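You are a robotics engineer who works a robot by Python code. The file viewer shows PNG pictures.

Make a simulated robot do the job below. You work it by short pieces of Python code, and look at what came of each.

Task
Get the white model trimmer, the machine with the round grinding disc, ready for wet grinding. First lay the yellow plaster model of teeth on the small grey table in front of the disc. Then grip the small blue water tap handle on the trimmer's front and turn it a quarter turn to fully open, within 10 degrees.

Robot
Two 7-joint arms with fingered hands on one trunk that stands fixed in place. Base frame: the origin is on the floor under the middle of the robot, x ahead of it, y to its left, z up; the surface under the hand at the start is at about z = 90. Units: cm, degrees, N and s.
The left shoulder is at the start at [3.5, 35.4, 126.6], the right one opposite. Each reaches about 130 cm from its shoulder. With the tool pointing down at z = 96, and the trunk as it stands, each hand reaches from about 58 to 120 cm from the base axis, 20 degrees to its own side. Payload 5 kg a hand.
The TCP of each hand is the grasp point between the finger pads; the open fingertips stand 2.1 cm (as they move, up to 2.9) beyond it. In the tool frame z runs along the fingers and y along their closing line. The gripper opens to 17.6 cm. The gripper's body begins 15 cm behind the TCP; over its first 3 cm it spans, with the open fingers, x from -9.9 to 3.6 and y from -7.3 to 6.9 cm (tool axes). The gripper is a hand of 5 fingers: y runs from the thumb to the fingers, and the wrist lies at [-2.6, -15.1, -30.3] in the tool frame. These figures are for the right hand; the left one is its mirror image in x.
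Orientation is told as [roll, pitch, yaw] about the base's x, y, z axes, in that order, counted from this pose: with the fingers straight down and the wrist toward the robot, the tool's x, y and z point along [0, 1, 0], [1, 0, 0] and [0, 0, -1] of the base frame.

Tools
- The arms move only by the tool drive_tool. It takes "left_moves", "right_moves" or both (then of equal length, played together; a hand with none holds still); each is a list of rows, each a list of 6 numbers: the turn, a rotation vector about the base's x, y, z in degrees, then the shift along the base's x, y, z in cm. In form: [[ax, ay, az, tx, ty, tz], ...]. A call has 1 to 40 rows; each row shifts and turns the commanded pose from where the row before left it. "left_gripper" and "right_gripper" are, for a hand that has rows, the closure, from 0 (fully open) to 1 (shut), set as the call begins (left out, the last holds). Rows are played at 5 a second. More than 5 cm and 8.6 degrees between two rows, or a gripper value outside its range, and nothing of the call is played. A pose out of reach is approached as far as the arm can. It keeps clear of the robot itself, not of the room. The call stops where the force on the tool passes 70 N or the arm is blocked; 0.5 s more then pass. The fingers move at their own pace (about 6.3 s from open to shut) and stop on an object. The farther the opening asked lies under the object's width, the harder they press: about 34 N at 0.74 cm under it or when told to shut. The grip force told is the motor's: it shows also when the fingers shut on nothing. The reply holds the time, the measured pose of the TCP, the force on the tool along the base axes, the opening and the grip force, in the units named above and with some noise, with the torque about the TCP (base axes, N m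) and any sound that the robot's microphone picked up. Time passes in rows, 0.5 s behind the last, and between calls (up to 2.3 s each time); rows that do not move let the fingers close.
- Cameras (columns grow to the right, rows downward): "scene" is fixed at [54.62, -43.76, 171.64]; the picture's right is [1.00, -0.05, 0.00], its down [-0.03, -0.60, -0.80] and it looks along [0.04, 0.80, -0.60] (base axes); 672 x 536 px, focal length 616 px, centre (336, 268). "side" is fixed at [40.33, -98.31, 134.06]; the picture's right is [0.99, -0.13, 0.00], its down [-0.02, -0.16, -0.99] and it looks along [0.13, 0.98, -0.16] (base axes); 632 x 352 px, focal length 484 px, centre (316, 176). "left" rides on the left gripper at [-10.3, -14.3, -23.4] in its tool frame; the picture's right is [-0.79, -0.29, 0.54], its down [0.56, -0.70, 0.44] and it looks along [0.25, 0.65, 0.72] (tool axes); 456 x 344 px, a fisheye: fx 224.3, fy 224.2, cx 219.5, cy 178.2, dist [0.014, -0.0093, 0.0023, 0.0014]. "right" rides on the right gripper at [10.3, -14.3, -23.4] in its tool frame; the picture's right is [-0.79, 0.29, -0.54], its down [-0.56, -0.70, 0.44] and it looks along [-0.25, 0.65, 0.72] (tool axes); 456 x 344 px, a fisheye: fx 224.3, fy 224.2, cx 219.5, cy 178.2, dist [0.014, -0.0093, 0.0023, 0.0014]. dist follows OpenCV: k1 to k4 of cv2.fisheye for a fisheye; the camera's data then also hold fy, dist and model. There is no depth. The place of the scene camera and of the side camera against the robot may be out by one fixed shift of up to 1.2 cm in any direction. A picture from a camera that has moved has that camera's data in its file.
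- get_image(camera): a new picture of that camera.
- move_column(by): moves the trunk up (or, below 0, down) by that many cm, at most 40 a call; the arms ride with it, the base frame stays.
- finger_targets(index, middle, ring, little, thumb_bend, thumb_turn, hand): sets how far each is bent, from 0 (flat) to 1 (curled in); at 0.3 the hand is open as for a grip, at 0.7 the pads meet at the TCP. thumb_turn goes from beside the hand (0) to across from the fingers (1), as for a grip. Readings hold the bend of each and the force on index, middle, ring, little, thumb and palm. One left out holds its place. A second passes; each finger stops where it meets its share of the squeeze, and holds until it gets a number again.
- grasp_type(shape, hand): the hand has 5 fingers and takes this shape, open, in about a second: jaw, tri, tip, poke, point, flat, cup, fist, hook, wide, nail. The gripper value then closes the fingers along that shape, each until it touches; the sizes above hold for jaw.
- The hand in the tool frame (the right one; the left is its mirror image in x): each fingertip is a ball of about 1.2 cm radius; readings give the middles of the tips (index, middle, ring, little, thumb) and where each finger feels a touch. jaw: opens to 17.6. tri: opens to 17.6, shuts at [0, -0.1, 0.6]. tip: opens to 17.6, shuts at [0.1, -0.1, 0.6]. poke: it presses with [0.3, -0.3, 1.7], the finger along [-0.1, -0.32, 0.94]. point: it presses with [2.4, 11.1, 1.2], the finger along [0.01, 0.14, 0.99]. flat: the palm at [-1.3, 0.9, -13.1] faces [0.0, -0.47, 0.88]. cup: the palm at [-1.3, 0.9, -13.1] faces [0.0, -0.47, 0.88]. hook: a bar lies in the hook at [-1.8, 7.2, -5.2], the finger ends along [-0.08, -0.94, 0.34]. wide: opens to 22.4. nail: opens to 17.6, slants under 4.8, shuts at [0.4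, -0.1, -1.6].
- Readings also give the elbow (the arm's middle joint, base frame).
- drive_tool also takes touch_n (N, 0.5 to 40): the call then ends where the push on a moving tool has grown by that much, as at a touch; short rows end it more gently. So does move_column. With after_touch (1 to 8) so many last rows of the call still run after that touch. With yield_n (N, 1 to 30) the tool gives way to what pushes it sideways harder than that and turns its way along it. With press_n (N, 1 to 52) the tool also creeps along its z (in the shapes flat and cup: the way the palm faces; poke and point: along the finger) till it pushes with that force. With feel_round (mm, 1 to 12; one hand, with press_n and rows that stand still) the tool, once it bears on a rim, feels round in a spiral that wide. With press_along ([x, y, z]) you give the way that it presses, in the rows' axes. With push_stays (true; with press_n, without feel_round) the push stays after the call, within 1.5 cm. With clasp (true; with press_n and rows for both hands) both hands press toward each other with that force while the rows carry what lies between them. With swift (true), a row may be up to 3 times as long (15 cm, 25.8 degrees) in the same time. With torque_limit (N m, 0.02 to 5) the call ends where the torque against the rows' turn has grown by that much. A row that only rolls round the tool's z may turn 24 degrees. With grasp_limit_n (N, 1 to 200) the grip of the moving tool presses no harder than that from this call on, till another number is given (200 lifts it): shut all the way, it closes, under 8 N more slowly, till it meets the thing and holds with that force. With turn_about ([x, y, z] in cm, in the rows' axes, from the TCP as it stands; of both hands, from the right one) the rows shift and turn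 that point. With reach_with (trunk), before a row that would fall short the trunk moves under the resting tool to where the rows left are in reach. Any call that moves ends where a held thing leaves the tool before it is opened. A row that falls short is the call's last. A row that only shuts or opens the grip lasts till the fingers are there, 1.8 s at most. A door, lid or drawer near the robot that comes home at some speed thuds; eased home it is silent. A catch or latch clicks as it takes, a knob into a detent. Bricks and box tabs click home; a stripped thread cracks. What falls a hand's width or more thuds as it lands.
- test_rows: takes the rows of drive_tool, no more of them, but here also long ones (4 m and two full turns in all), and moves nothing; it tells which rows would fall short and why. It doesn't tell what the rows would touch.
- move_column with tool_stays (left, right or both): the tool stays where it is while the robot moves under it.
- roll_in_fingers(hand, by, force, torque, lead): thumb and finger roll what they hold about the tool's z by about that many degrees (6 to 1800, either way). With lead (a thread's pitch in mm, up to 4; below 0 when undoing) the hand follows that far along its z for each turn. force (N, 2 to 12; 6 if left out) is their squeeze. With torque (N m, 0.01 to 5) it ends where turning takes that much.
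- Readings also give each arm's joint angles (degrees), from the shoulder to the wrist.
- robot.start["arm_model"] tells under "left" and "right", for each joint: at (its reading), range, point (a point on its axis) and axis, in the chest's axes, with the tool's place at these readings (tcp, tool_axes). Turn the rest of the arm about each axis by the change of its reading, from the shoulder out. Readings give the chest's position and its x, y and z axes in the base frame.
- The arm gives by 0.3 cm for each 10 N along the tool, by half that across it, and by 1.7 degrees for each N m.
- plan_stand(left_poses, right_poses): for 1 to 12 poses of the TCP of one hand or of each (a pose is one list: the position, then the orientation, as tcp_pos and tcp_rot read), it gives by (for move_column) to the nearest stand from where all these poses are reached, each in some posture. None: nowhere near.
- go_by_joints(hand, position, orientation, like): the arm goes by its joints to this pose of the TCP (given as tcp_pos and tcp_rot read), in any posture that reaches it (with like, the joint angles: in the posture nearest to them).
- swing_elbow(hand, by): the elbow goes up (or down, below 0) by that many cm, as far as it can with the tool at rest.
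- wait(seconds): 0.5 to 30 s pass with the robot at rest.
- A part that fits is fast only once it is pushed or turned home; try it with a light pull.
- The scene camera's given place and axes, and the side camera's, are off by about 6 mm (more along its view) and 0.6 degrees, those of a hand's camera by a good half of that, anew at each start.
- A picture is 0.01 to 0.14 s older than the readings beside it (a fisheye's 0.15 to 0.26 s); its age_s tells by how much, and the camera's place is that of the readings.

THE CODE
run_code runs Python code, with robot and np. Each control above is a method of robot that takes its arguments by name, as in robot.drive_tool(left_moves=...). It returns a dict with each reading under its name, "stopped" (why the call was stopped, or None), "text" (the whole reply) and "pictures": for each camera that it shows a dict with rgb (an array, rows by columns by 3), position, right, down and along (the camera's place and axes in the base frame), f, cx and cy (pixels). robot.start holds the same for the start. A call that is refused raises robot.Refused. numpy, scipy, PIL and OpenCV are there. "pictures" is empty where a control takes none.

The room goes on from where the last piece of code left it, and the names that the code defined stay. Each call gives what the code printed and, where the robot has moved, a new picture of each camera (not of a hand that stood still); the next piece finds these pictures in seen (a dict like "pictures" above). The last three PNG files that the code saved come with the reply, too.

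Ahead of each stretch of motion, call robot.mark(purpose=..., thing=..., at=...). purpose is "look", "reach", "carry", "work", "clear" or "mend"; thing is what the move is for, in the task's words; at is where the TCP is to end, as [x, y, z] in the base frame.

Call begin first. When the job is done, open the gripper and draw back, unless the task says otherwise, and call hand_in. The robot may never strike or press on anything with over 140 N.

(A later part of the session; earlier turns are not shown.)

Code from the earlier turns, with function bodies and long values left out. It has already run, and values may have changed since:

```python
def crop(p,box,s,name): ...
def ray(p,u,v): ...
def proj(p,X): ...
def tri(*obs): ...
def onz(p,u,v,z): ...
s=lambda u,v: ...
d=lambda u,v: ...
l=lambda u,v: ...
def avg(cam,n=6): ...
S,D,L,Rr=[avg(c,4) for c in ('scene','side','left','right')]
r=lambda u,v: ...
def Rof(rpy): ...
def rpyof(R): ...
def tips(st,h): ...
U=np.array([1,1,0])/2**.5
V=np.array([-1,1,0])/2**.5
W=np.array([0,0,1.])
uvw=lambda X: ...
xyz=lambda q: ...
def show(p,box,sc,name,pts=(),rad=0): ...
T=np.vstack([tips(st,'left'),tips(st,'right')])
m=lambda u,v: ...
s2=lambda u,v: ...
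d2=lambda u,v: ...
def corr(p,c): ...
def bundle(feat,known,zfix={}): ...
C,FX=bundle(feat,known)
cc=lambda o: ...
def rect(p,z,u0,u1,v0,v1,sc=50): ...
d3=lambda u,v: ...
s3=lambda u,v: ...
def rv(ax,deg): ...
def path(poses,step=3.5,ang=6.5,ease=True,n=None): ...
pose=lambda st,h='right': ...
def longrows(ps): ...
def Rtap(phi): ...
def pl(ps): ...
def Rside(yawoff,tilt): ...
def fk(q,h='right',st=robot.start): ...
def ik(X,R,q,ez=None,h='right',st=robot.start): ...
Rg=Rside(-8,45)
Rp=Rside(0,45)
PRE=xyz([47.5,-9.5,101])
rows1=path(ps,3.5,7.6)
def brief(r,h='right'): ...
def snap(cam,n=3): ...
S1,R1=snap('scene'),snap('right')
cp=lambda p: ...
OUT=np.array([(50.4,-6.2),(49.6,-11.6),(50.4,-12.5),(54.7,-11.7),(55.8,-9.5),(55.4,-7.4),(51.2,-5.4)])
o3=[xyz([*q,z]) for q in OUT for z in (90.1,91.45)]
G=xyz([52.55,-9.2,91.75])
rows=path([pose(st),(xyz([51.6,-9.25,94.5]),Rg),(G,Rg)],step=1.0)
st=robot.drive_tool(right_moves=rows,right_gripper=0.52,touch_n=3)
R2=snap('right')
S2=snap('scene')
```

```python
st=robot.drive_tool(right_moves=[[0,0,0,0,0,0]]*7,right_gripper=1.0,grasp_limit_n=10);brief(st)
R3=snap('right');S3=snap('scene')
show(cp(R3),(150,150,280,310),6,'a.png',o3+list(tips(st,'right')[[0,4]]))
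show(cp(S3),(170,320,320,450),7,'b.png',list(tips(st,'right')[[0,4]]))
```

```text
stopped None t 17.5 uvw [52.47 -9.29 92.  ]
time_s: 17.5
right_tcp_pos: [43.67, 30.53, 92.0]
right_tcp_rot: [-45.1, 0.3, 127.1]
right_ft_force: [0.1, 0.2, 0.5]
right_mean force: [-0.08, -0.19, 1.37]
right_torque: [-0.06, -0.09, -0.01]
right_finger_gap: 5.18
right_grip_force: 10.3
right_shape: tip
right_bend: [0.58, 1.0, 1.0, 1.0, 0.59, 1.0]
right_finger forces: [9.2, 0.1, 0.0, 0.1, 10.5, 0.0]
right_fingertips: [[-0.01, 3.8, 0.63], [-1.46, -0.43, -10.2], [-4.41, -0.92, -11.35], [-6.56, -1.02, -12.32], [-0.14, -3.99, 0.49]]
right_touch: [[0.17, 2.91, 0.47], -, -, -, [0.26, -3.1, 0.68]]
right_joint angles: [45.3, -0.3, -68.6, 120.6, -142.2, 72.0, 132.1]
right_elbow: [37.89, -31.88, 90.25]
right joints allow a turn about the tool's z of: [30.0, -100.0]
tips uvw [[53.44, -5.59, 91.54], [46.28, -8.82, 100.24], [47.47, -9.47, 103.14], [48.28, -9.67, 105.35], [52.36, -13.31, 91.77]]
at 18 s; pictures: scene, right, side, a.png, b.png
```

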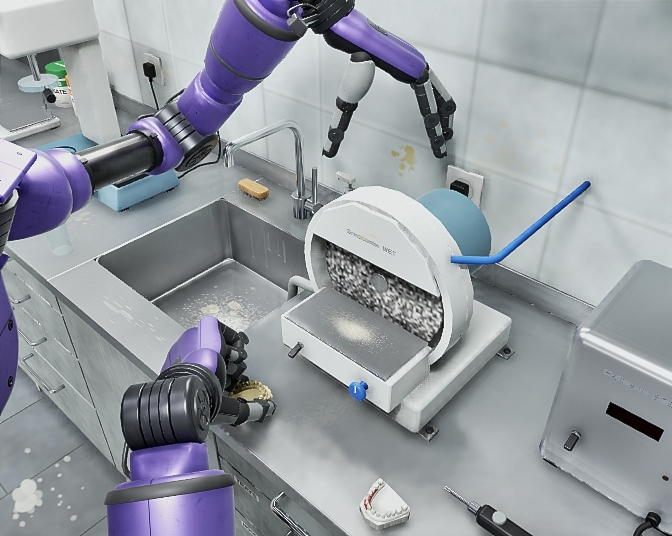

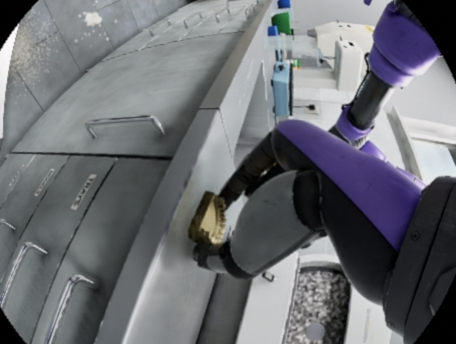

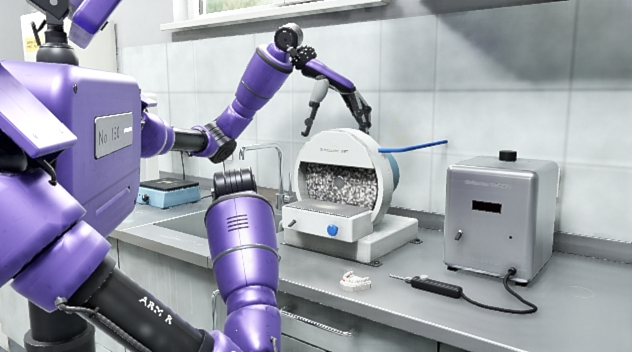

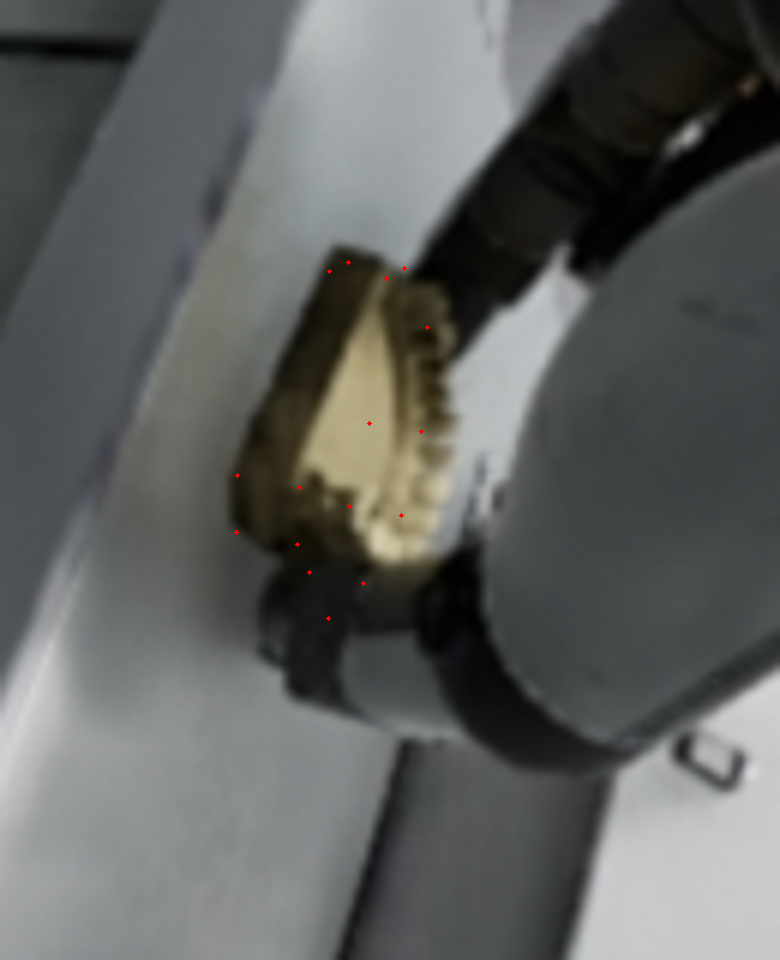

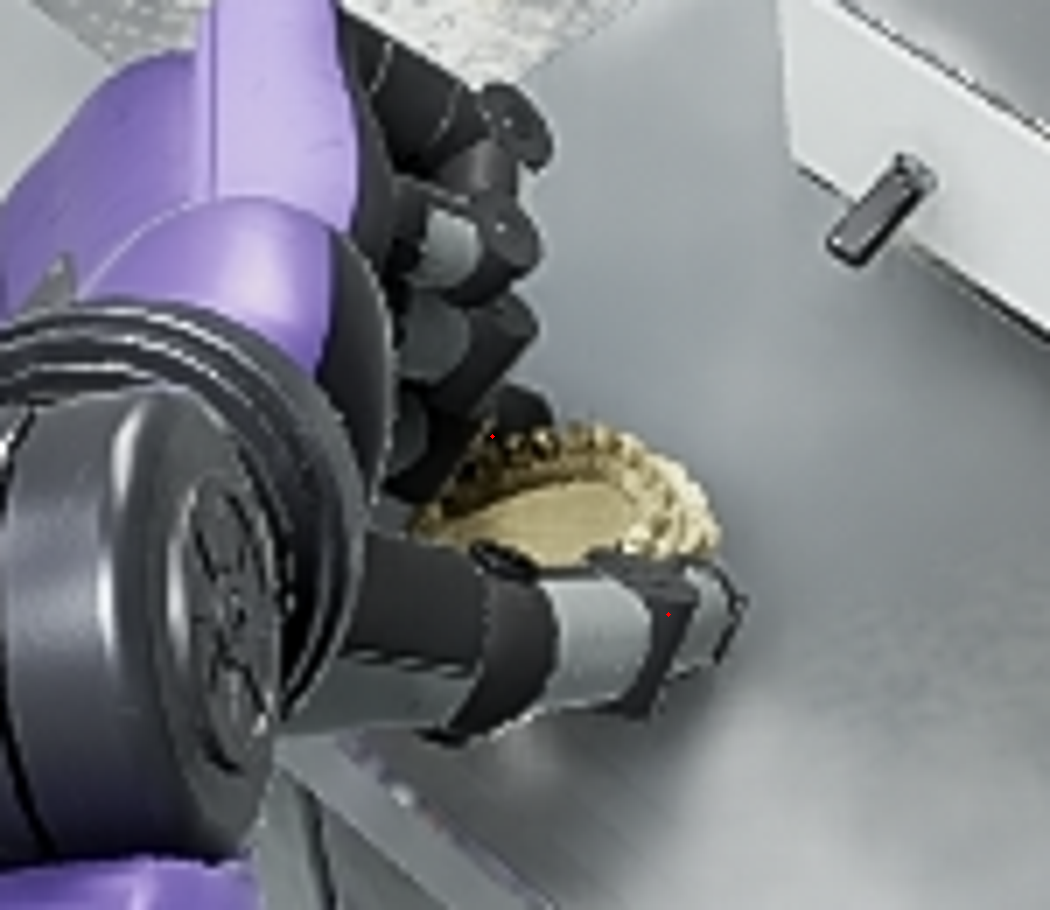

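```python
PL=xyz([66.2,-20.2,105.8])
robot.mark(purpose='carry',thing='yellow plaster model of teeth',at=[float(a) for a in PL])
st=robot.drive_tool(right_moves=[[0,0,0,0,0,z] for z in (.4,.8,.9,.9)]);brief(st)
R4=snap('right');S4=snap('scene')
show(cp(R4),(150,150,280,310),6,'a.png',[x+[0,0,3] for x in o3])
show(cp(S4),(170,320,320,450),7,'b.png')
```

```text
stopped None t 18.8 uvw [52.69 -9.06 94.93]
time_s: 18.8
right_tcp_pos: [43.66, 30.85, 94.93]
right_tcp_rot: [-44.8, 0.1, 127.1]
right_ft_force: [0.1, -0.3, -1.4]
right_torque: [0.0, -0.01, -0.04]
right_finger_gap: 5.27
right_grip_force: 10.4
right_shape: tip
right_bend: [0.58, 1.0, 1.0, 1.0, 0.58, 1.0]
right_finger forces: [9.5, 0.0, 0.0, 0.0, 9.2, 0.0]
right_fingertips: [[-0.01, 3.8, 0.63], [-1.49, -0.32, -10.34], [-4.44, -0.65, -11.45], [-6.56, -1.02, -12.32], [-0.03, -3.91, 0.44]]
right_touch: [[0.26, 2.96, 0.49], -, -, -, [0.42, -2.84, 0.41]]
right_joint angles: [47.1, -2.0, -66.9, 121.2, -140.7, 74.8, 133.3]
right_elbow: [38.99, -30.21, 91.58]
right joints allow a turn about the tool's z of: [30.0, -100.0]
tips uvw [[53.66, -5.36, 94.48], [46.48, -8.5, 103.32], [47.73, -9.01, 106.18], [48.56, -9.49, 108.3], [52.48, -12.98, 94.65]]
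at 19 s; pictures: scene, right, side, a.png, b.png
```

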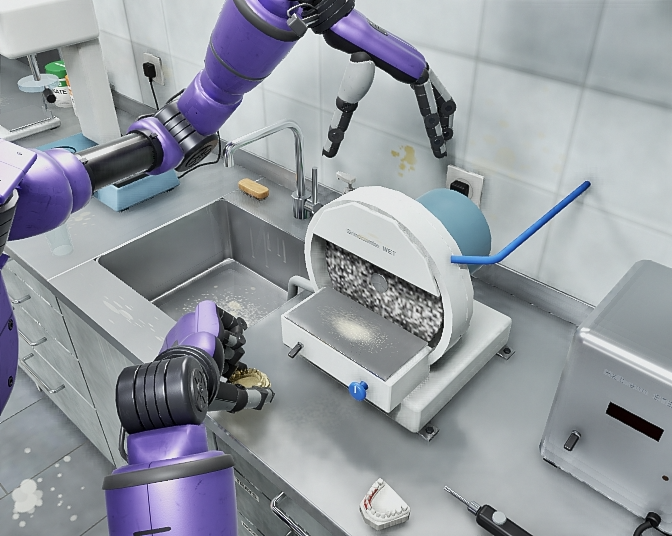

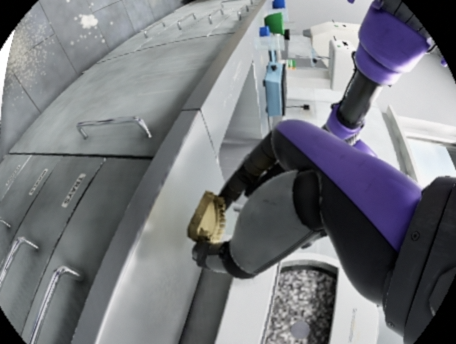

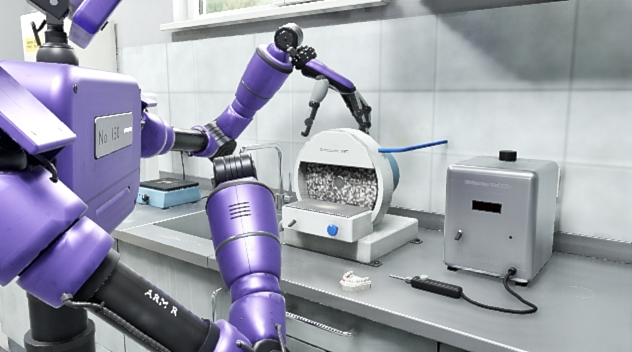

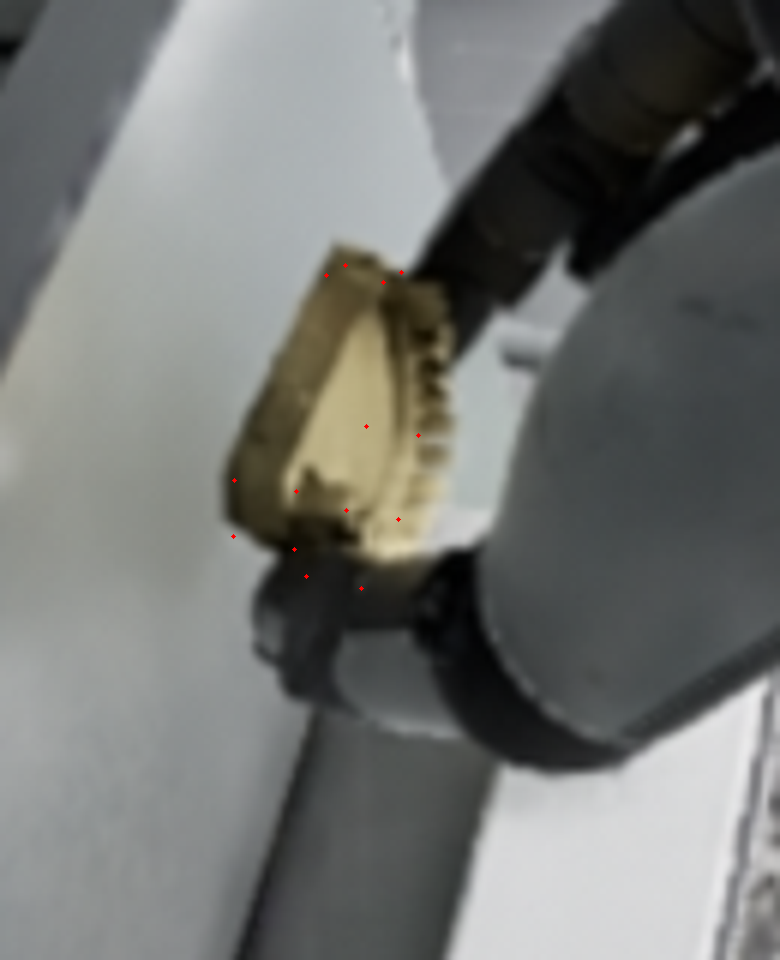

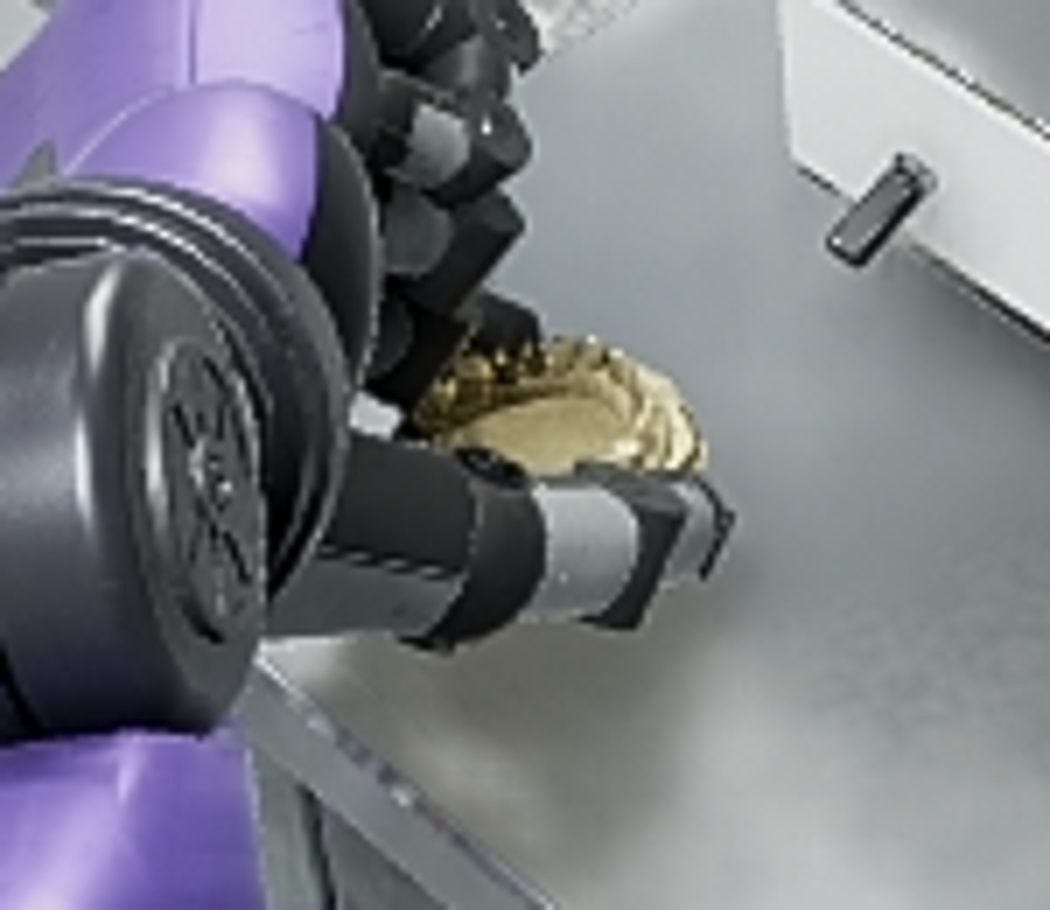

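```python
rows=path([pose(st),(xyz([53.2,-12.5,104]),Rside(-6,45)),(xyz([57,-16.5,109]),Rside(-3,45)),(xyz([63.5,-19.6,109]),Rp),(xyz([66.2,-20.2,107.2]),Rp)],step=2.2)
t=robot.test_rows(right_moves=rows)['text'];print(t)
assert t.startswith('every row')
st=robot.drive_tool(right_moves=rows);brief(st)
if st['stopped'] is None and st['right_finger_gap']>4.5:
    st=robot.drive_tool(right_moves=[[0,0,0,0,0,-z] for z in (.4,.4,.3,.2,.15,.15,.15,.15)],touch_n=2.5);brief(st)
R5=snap('right');S5=snap('scene');D5=snap('side')
show(cp(R5),(150,150,280,310),6,'a.png')
show(cp(S5),(270,240,440,420),6,'b.png')
show(cp(D5),(270,140,400,260),7,'c.png')
```

```text
every row is in reach
right fingertips at the last pose, as now bent (base frame): [[58.8, 35.3, 106.7], [56.9, 27.6, 115.5], [58.0, 28.2, 118.3], [58.8, 28.6, 120.4], [64.1, 29.8, 106.8]]
stopped None t 22.2 uvw [ 66.06 -20.3  107.18]
time_s: 22.2
right_tcp_pos: [61.07, 32.36, 107.18]
right_tcp_rot: [-44.9, 0.0, 134.5]
right_ft_force: [0.2, -0.1, -1.9]
right_torque: [0.02, -0.02, 0.0]
right_finger_gap: 5.28
right_grip_force: 9.9
right_shape: tip
right_bend: [0.58, 1.0, 1.0, 1.0, 0.58, 1.0]
right_finger forces: [9.5, 0.0, 0.0, 0.0, 8.9, 0.1]
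right_fingertips: [[-0.01, 3.8, 0.63], [-1.49, -0.32, -10.34], [-4.44, -0.65, -11.45], [-6.56, -1.02, -12.32], [-0.15, -3.85, 0.52]]
right_touch: [[0.21, 2.83, 0.51], -, -, -, [0.32, -2.9, 0.38]]
right_joint angles: [68.5, -1.1, -58.3, 99.0, -109.3, 67.4, 115.5]
right_elbow: [49.67, -31.3, 107.31]
right joints allow a turn about the tool's z of: [60.0, -240.0]
tips uvw [[66.55, -16.51, 106.74], [59.82, -20.57, 115.56], [61.12, -20.91, 118.42], [62.01, -21.29, 120.54], [66.5, -24.16, 106.92]]
stopped stopped in row 6 (right hand): the force on the tool changed by as much as was asked; the commanded pose now lies on the row's line, as far along as the tool got t 23.9 uvw [ 66.03 -20.39 105.83]
time_s: 23.9
right_tcp_pos: [61.11, 32.27, 105.83]
right_tcp_rot: [-45.3, -0.2, 134.5]
right_ft_force: [0.2, -0.5, 1.0]
right_torque: [0.02, 0.01, 0.02]
right_finger_gap: 5.23
right_grip_force: 9.4
right_shape: tip
right_bend: [0.58, 1.0, 1.0, 1.0, 0.58, 1.0]
right_finger forces: [10.3, 0.0, 0.0, 0.0, 9.6, 0.0]
right_fingertips: [[-0.01, 3.8, 0.63], [-1.49, -0.32, -10.34], [-4.44, -0.65, -11.45], [-6.56, -1.02, -12.32], [-0.15, -3.85, 0.52]]
right_touch: [[0.14, 2.98, 0.62], -, -, -, [0.32, -2.86, 0.61]]
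right_joint angles: [67.5, -0.7, -58.8, 99.2, -109.9, 66.6, 114.9]
right_elbow: [49.36, -31.88, 106.32]
right joints allow a turn about the tool's z of: [60.0, -210.0]
stopped in row 6 (right hand): the force on the tool changed by as much as was asked; the commanded pose now lies on the row's line, as far along as the tool got
tips uvw [[66.52, -16.6, 105.41], [59.73, -20.69, 114.16], [61.01, -21.04, 117.04], [61.88, -21.42, 119.16], [66.47, -24.25, 105.56]]
at 24 s; pictures: scene, right, side, a.png, b.png, c.png
```

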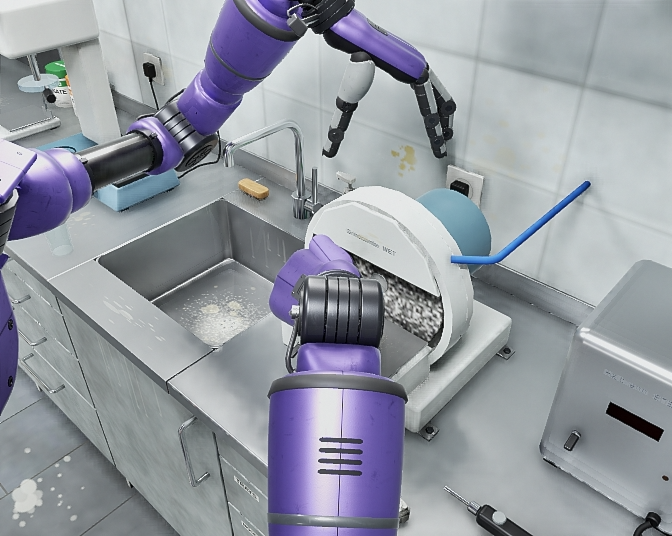

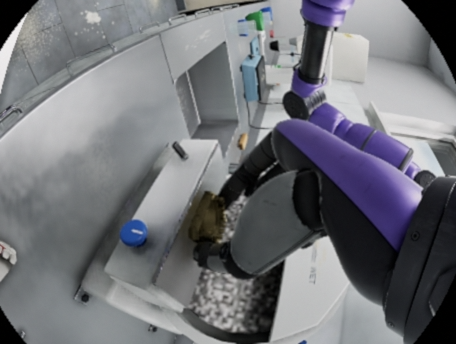

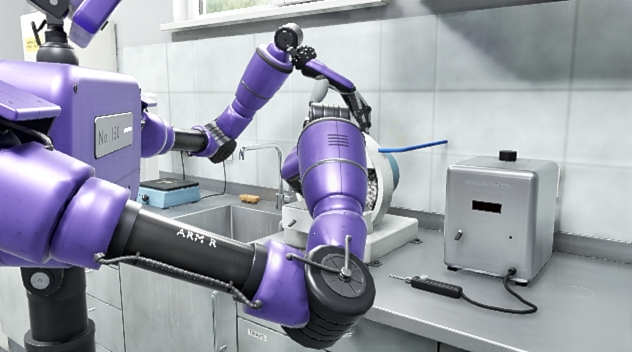

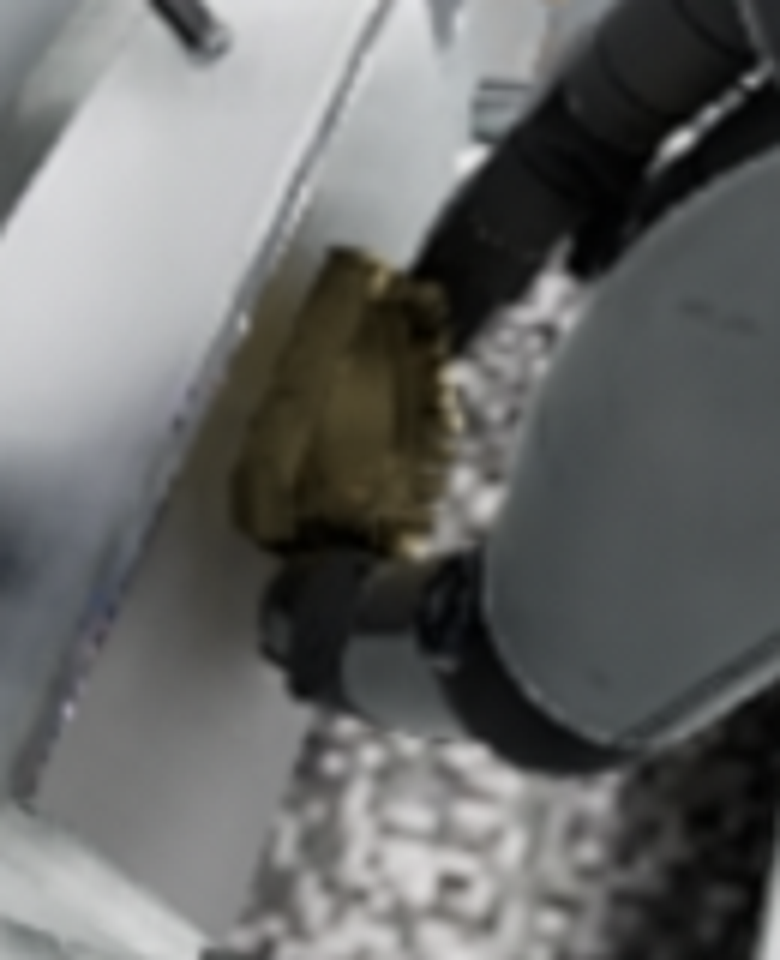

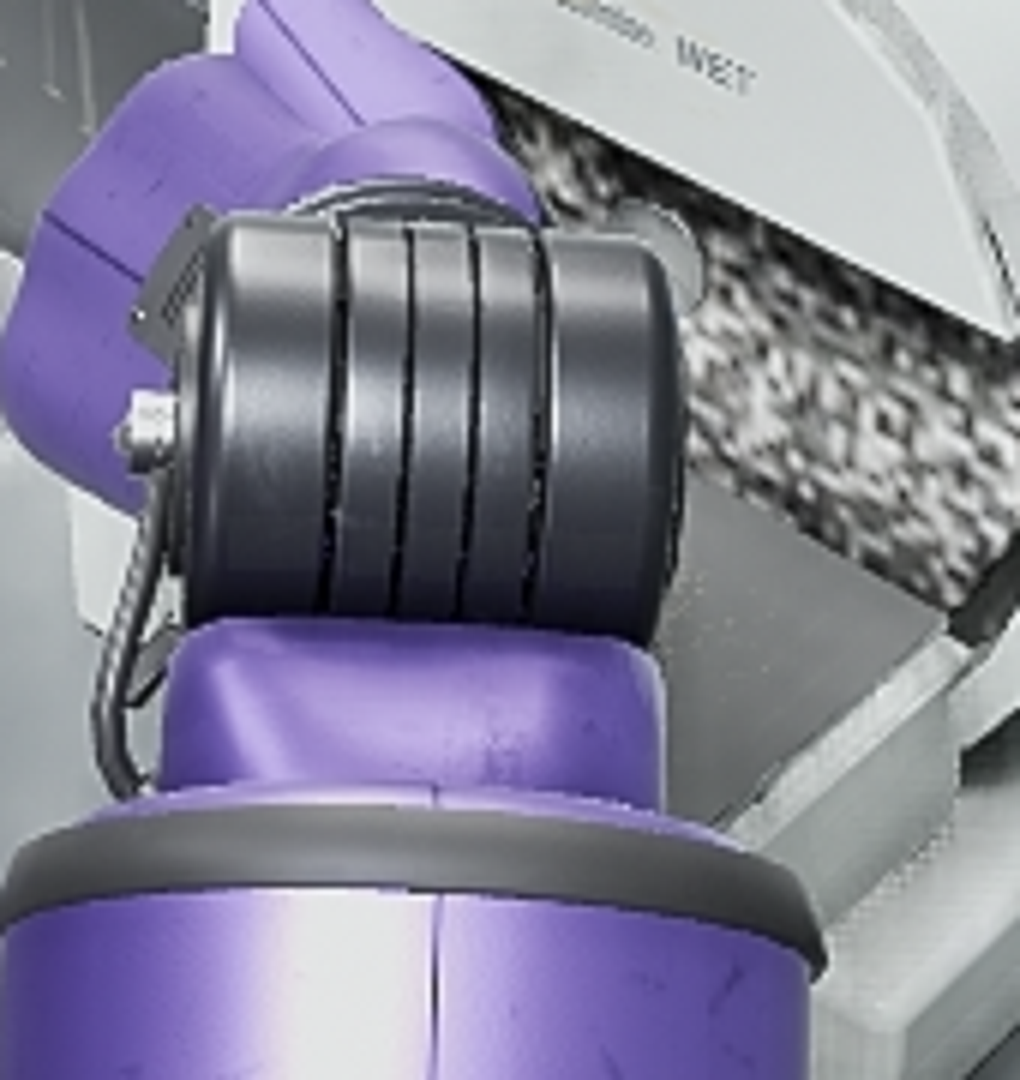

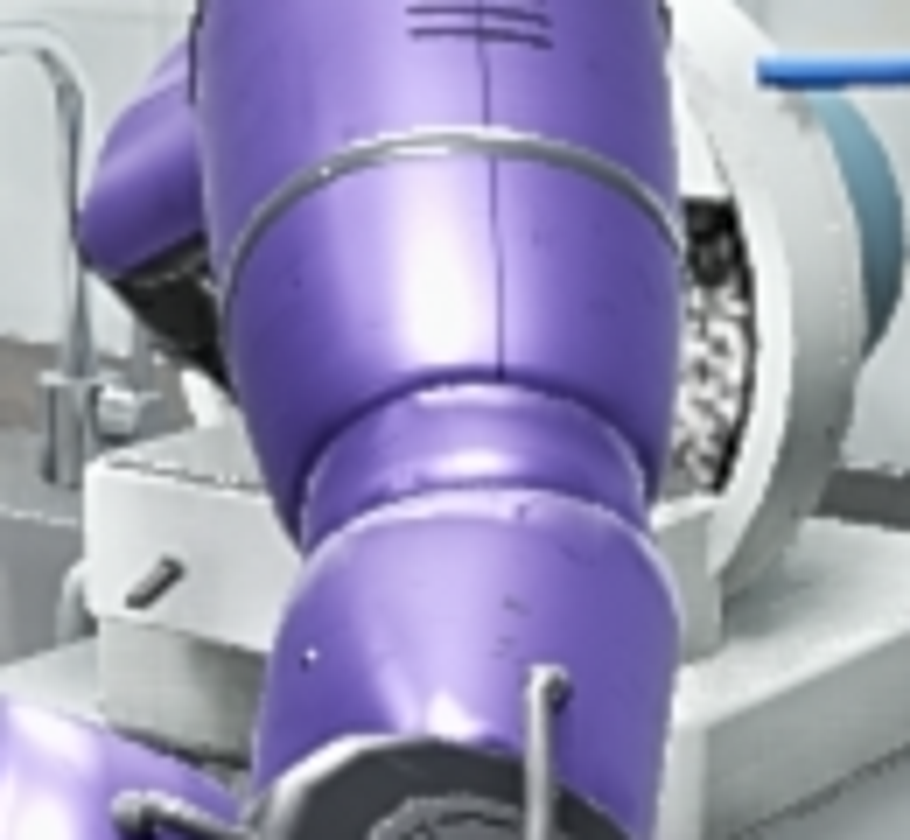

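```python
def ring(c,rad,n=16): return [xyz(c)+rad*(np.cos(a)*V+np.sin(a)*W) for a in np.linspace(0,2*np.pi,n,endpoint=False)]
kp=ring([59.7,-27.13,100.18],1.6)+[xyz([59.26,-27.13,100.18])]
show(cp(R5),(100,200,170,270),14,'a.png',kp)
show(cp(S1),(335,365,385,415),18,'b.png',kp)
show(cp(Rr),(5,285,45,325),20,'c.png',kp)
for ph in (60,70,80,90):
    seq=[pose(st),(xyz([62,-20.4,111]),Rp),(xyz([53.5,-24,107]),Rside(0,65)),(xyz([52,-27,101]),Rtap(ph)),(xyz([59,-27.1,100.2]),Rtap(ph))]
    for sg in (1,-1):
        print(ph,sg,robot.test_rows(right_moves=longrows(seq+[(xyz([59,-27.1,100.2]),Rtap(ph+sg*100)),(xyz([48,-27.1,104]),Rtap(ph+sg*100))]))['text'].split('\n')[0])
```

```text
60 1 every row is in reach
60 -1 every row is in reach
70 1 every row is in reach
70 -1 every row is in reach
80 1 every row is in reach
80 -1 every row is in reach
90 1 every row is in reach
90 -1 every row is in reach
at 24 s; pictures: scene, side, a.png, b.png, c.png
```

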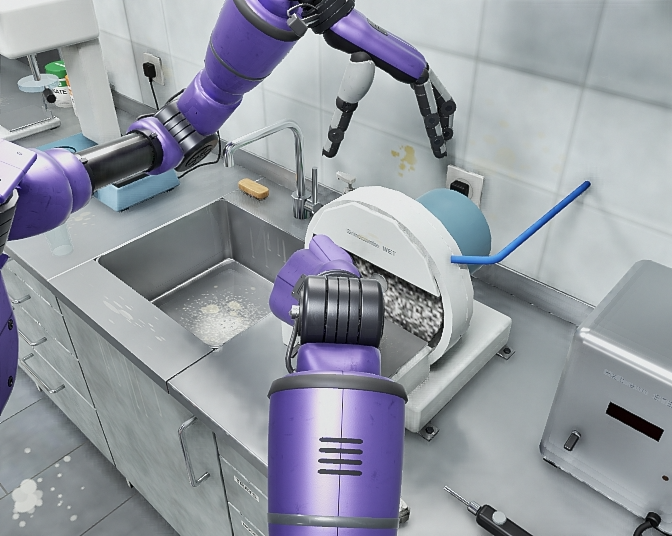

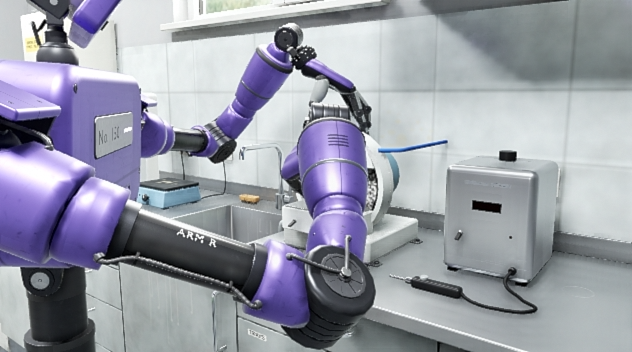

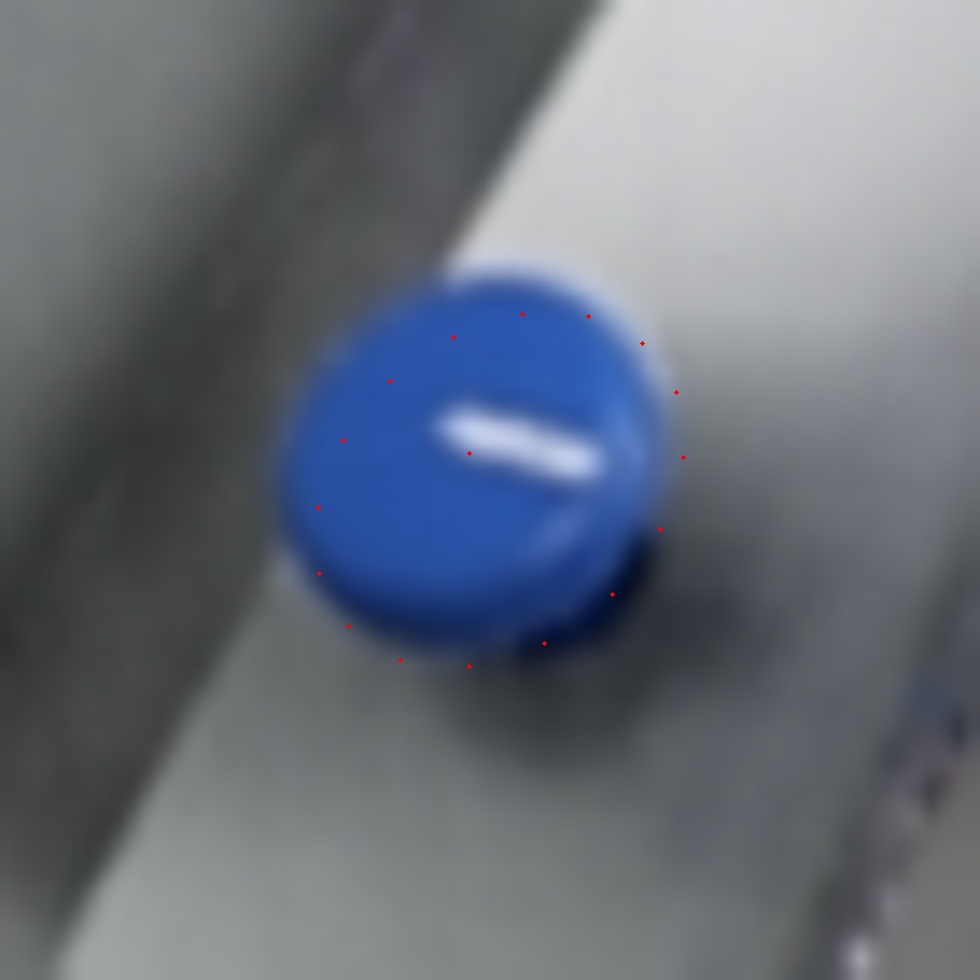

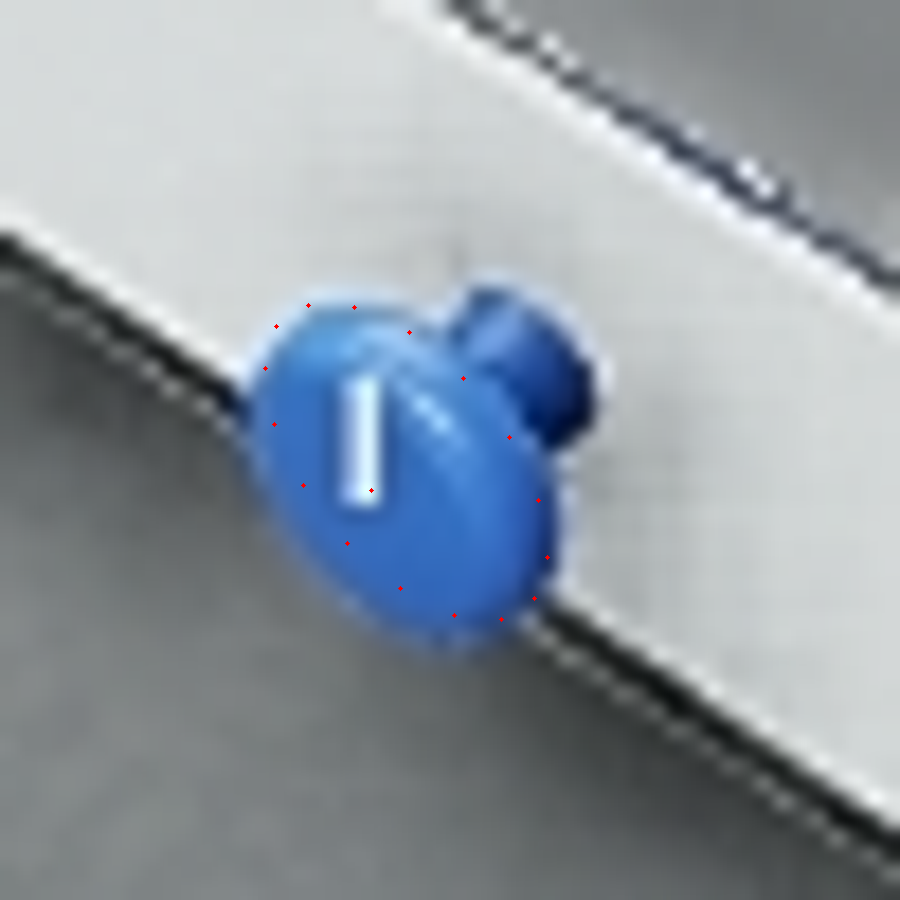

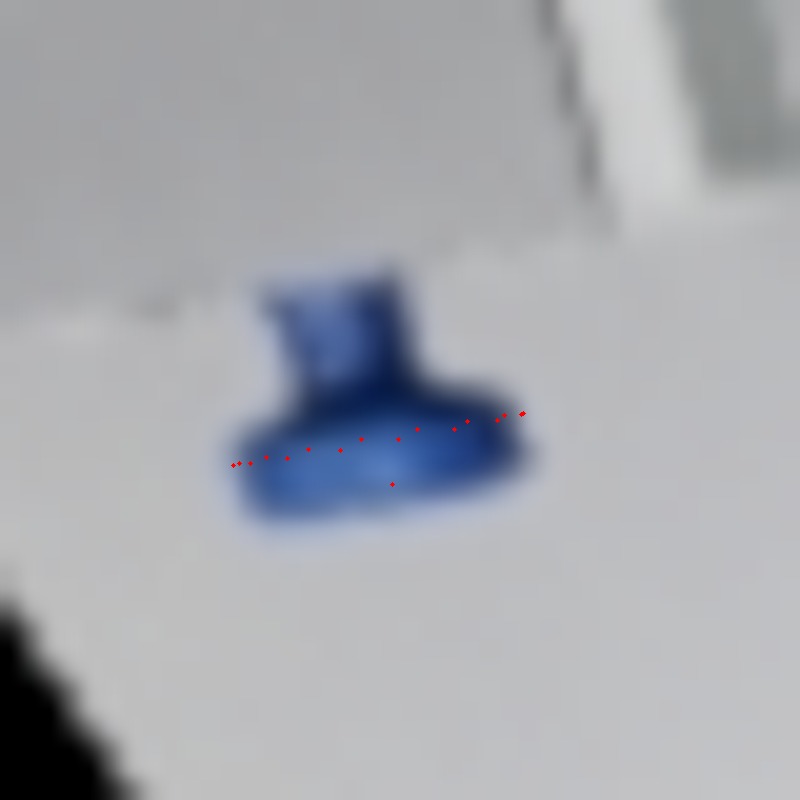

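```python
kobs=[(R5,100+470/14-.5,200+462/14-.5),(S1,335+403/18-.5,365+475/18-.5),(Rr,5+378/20-.5,285+457/20-.5),d2(402,771)]
KC,e=tri(*map(cc,kobs));print(uvw(KC),e)
k=uvw(KC)
UP=xyz([64.3,-20.4,109.8])
robot.mark(purpose='clear',thing='yellow plaster model of teeth',at=[float(a) for a in UP])
rows=[[0.]*6]*6+path([pose(st),(xyz([65.7,-20.4,107.6]),Rp),(UP,Rp)],step=1.2,ease=False)
st=robot.drive_tool(right_moves=rows,right_gripper=0.55);brief(st)
if st['stopped'] is None and st['right_finger_gap']>7.3:
    PH=75
    PT=xyz([54.3,k[1],k[2]])
    rows=path([pose(st),(xyz([58.5,-22.5,109.8]),Rside(0,56)),(xyz([54.6,-25.6,105]),rv(U,8)@Rside(0,76)),(PT,Rtap(PH))],step=2.2,ang=5)
    t=robot.test_rows(right_moves=rows)['text'];print(len(rows),t)
    assert t.startswith('every row')
    robot.mark(purpose='reach',thing='blue water tap handle',at=[float(a) for a in PT])
    st=robot.drive_tool(right_moves=rows,right_gripper=0.71);brief(st)
R6=snap('right');S6=snap('scene');D6=snap('side')
kp=ring(k,1.6)
show(cp(R6),(150,180,280,310),7,'a.png',kp+list(tips(st,'right')[[0,4]]))
show(cp(S6),(270,280,440,450),6,'b.png',kp+list(tips(st,'right')[[0,4]]))
```

```text
[ 59.56 -27.13 100.12] [0.12, 0.08, 0.1, 0.1]
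stopped None t 27.5 uvw [ 64.28 -20.48 109.91]
time_s: 27.5
right_tcp_pos: [59.94, 30.97, 109.91]
right_tcp_rot: [-44.9, 0.1, 135.6]
right_ft_force: [-0.3, -0.1, 0.3]
right_torque: [-0.01, 0.0, 0.02]
right_finger_gap: 7.87
right_grip_force: 0.0
right_shape: tip
right_bend: [0.51, 0.93, 0.95, 0.96, 0.52, 1.0]
right_finger forces: [0.1, 0.0, 0.0, 0.0, 0.0, 0.1]
right_fingertips: [[-0.01, 5.21, 0.7], [-1.63, -0.78, -8.32], [-4.31, -1.15, -9.67], [-6.33, -1.45, -10.73], [-0.04, -5.26, 0.49]]
right_joint angles: [70.2, -0.5, -56.9, 100.8, -107.2, 69.4, 116.4]
right_elbow: [49.72, -32.19, 108.75]
right joints allow a turn about the tool's z of: [70.0, -250.0]
tips uvw [[64.73, -15.27, 109.41], [59.57, -21.3, 116.96], [60.52, -21.66, 119.8], [61.21, -21.95, 121.98], [64.71, -25.74, 109.6]]
13 every row is in reach
right fingertips at the last pose, as now bent (base frame): [[54.4, 23.3, 101.4], [52.4, 12.7, 101.5], [52.2, 10.8, 104.0], [52.0, 9.5, 105.8], [61.4, 16.0, 98.7]]
stopped None t 30.7 uvw [ 54.24 -27.03 100.18]
time_s: 30.7
right_tcp_pos: [57.47, 19.24, 100.18]
right_tcp_rot: [-90.1, -15.4, 135.1]
right_ft_force: [0.5, -0.2, 0.6]
right_torque: [-0.02, 0.01, -0.09]
right_finger_gap: 5.14
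right_grip_force: 0.0
right_shape: tip
right_bend: [0.58, 0.93, 0.95, 0.96, 0.59, 1.0]
right_finger forces: [0.1, 0.1, 0.1, 0.0, 0.1, 0.0]
right_fingertips: [[0.01, 3.88, 0.68], [-1.5, -0.67, -8.29], [-4.24, -1.17, -9.74], [-6.43, -1.47, -10.78], [-0.02, -3.92, 0.47]]
right_joint angles: [34.2, 26.1, -61.3, 119.3, -87.6, 12.7, 52.9]
right_elbow: [28.96, -54.62, 87.46]
right joints allow a turn about the tool's z of: [90.0, -180.0]
tips uvw [[54.92, -23.29, 101.2], [45.95, -28.09, 101.43], [44.5, -29.3, 103.94], [43.46, -30.17, 105.97], [54.72, -30.82, 99.16]]
at 31 s; pictures: scene, right, side, a.png, b.png
```

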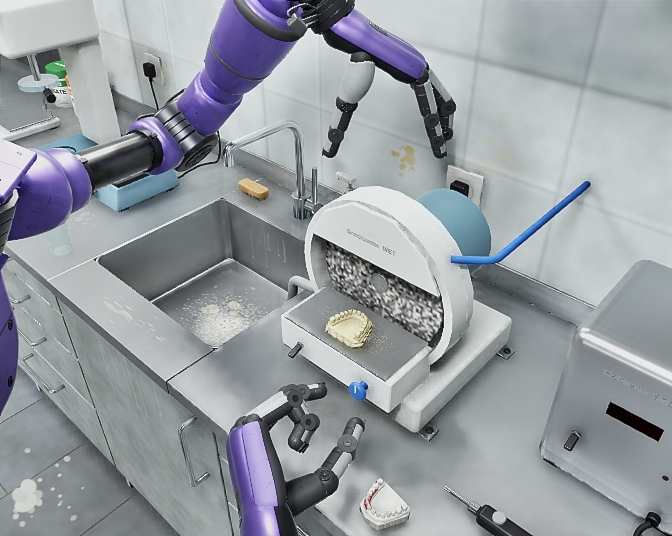

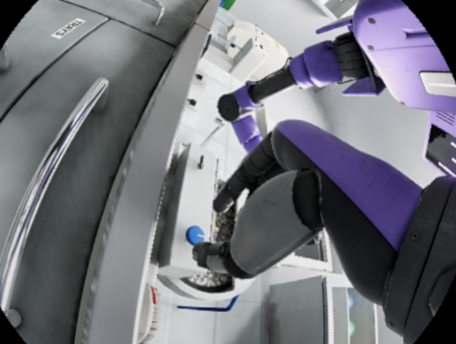

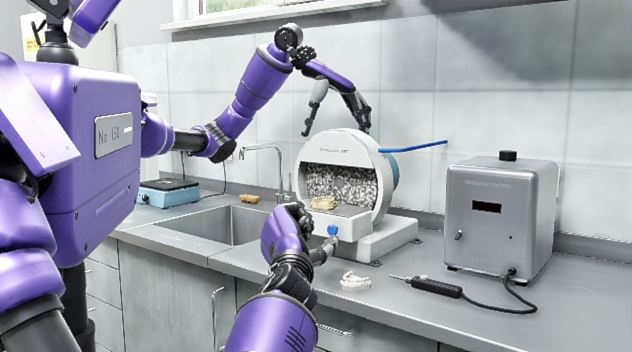

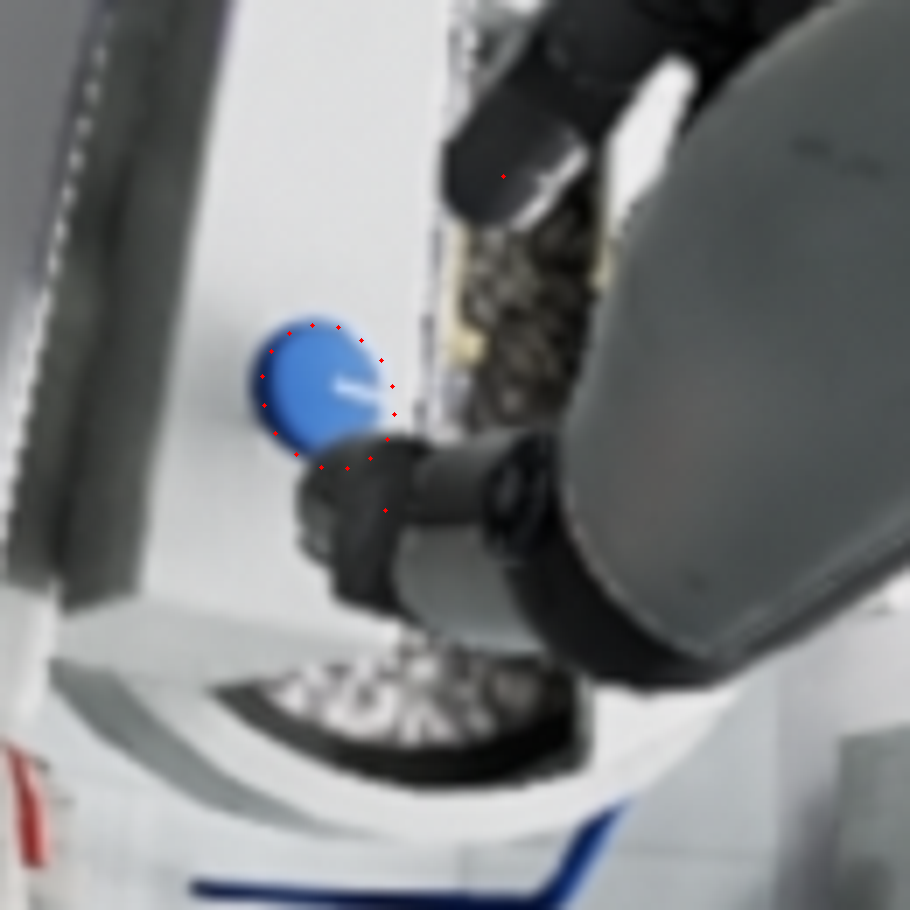

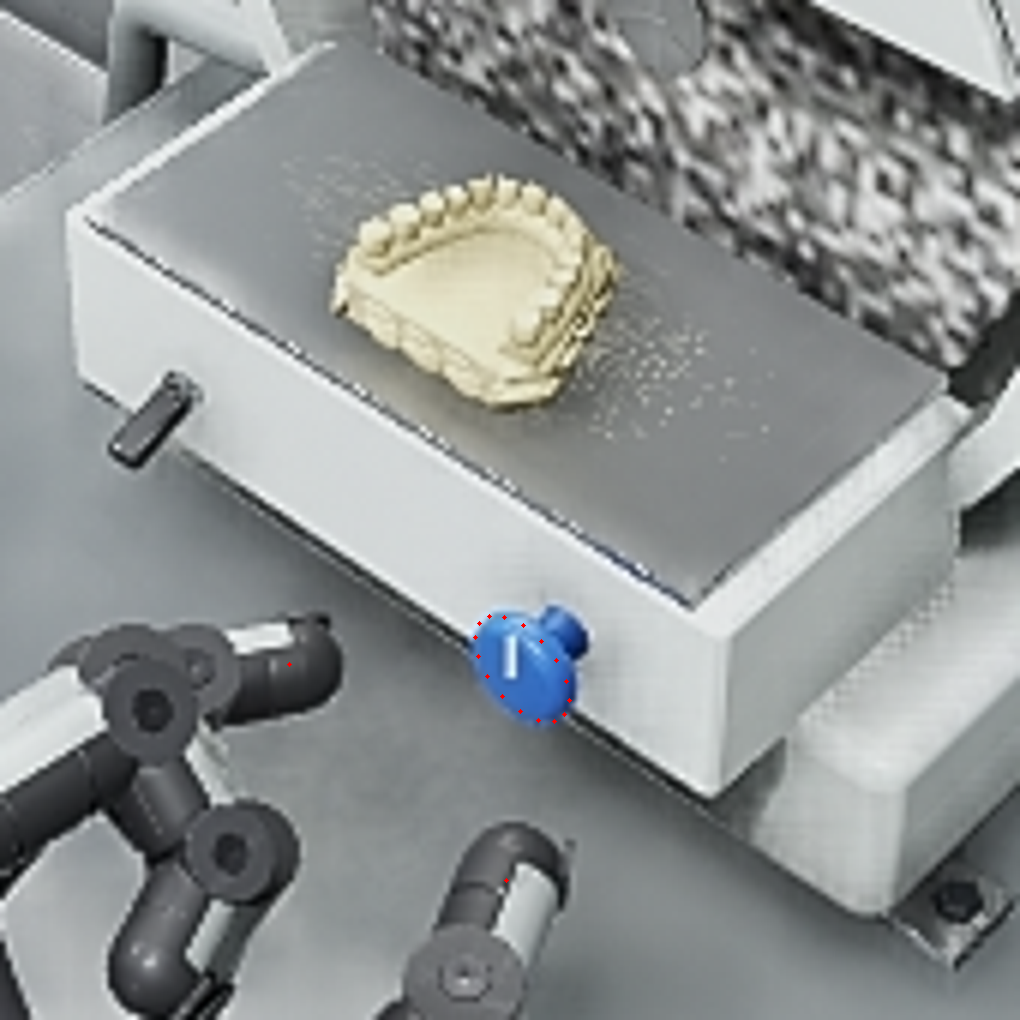

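```python
GT=xyz([58.9,-27.08,100.05])
robot.mark(purpose='reach',thing='blue water tap handle',at=[float(a) for a in GT])
rows=path([pose(st),(GT,Rtap(PH))],step=0.8)
st=robot.drive_tool(right_moves=rows,touch_n=3);brief(st)
if uvw(st['right_tcp_pos'])[0]>58.5:
    st=robot.drive_tool(right_moves=[[0.]*6]*6,right_gripper=1.0,grasp_limit_n=18);brief(st)
R7=snap('right');S7=snap('scene')
show(cp(R7),(150,180,280,310),7,'a.png',kp+list(tips(st,'right')[[0,4]]))
show(cp(S7),(310,345,400,435),11,'b.png',kp+list(tips(st,'right')[[0,4]]))
```

```text
stopped None t 33.2 uvw [ 59.03 -27.1   99.88]
time_s: 33.2
right_tcp_pos: [60.9, 22.58, 99.88]
right_tcp_rot: [-90.1, -14.6, 134.8]
right_ft_force: [0.1, 0.4, -0.3]
right_torque: [-0.02, 0.0, -0.07]
right_finger_gap: 5.14
right_grip_force: 0.0
right_shape: tip
right_bend: [0.58, 0.93, 0.95, 0.96, 0.59, 1.0]
right_finger forces: [0.2, 0.0, 0.0, 0.0, 0.0, 0.0]
right_fingertips: [[0.01, 3.88, 0.68], [-1.5, -0.67, -8.29], [-4.24, -1.17, -9.74], [-6.43, -1.47, -10.78], [-0.02, -3.92, 0.47]]
right_joint angles: [36.7, 21.7, -61.3, 113.7, -86.5, 13.8, 51.5]
right_elbow: [31.15, -51.08, 87.67]
right joints allow a turn about the tool's z of: [80.0, -190.0]
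tips uvw [[59.72, -23.34, 100.85], [50.73, -28.09, 101.15], [49.27, -29.26, 103.67], [48.23, -30.1, 105.71], [59.49, -30.9, 98.91]]
stopped None t 36.0 uvw [ 58.89 -27.    99.72]
time_s: 36.0
right_tcp_pos: [60.74, 22.55, 99.72]
right_tcp_rot: [-90.1, -14.6, 134.9]
right_ft_force: [-1.8, 2.6, -0.3]
right_mean force: [-0.75, 1.01, 0.06]
right_torque: [0.01, 0.0, 0.01]
right_finger_gap: 2.68
right_grip_force: 17.6
right_shape: tip
right_bend: [0.64, 1.0, 1.0, 1.0, 0.64, 1.0]
right_finger forces: [17.5, 0.0, 0.0, 0.0, 13.9, 0.1]
right_fingertips: [[0.1, 2.54, 0.7], [-1.56, -0.45, -10.27], [-4.4, -0.9, -11.45], [-6.49, -0.97, -12.31], [0.03, -2.58, 0.49]]
right_touch: [[0.02, 1.59, 0.77], -, -, -, [-0.03, -1.56, 0.8]]
right_joint angles: [36.8, 21.7, -61.4, 113.7, -86.7, 13.8, 51.6]
right_elbow: [31.18, -50.62, 88.02]
right joints allow a turn about the tool's z of: [80.0, -190.0]
tips uvw [[59.6, -24.52, 100.26], [48.62, -27.81, 101.1], [47.43, -28.96, 103.73], [46.57, -29.55, 105.74], [59.38, -29.49, 99.04]]
at 36 s; pictures: scene, right, side, a.png, b.png
```

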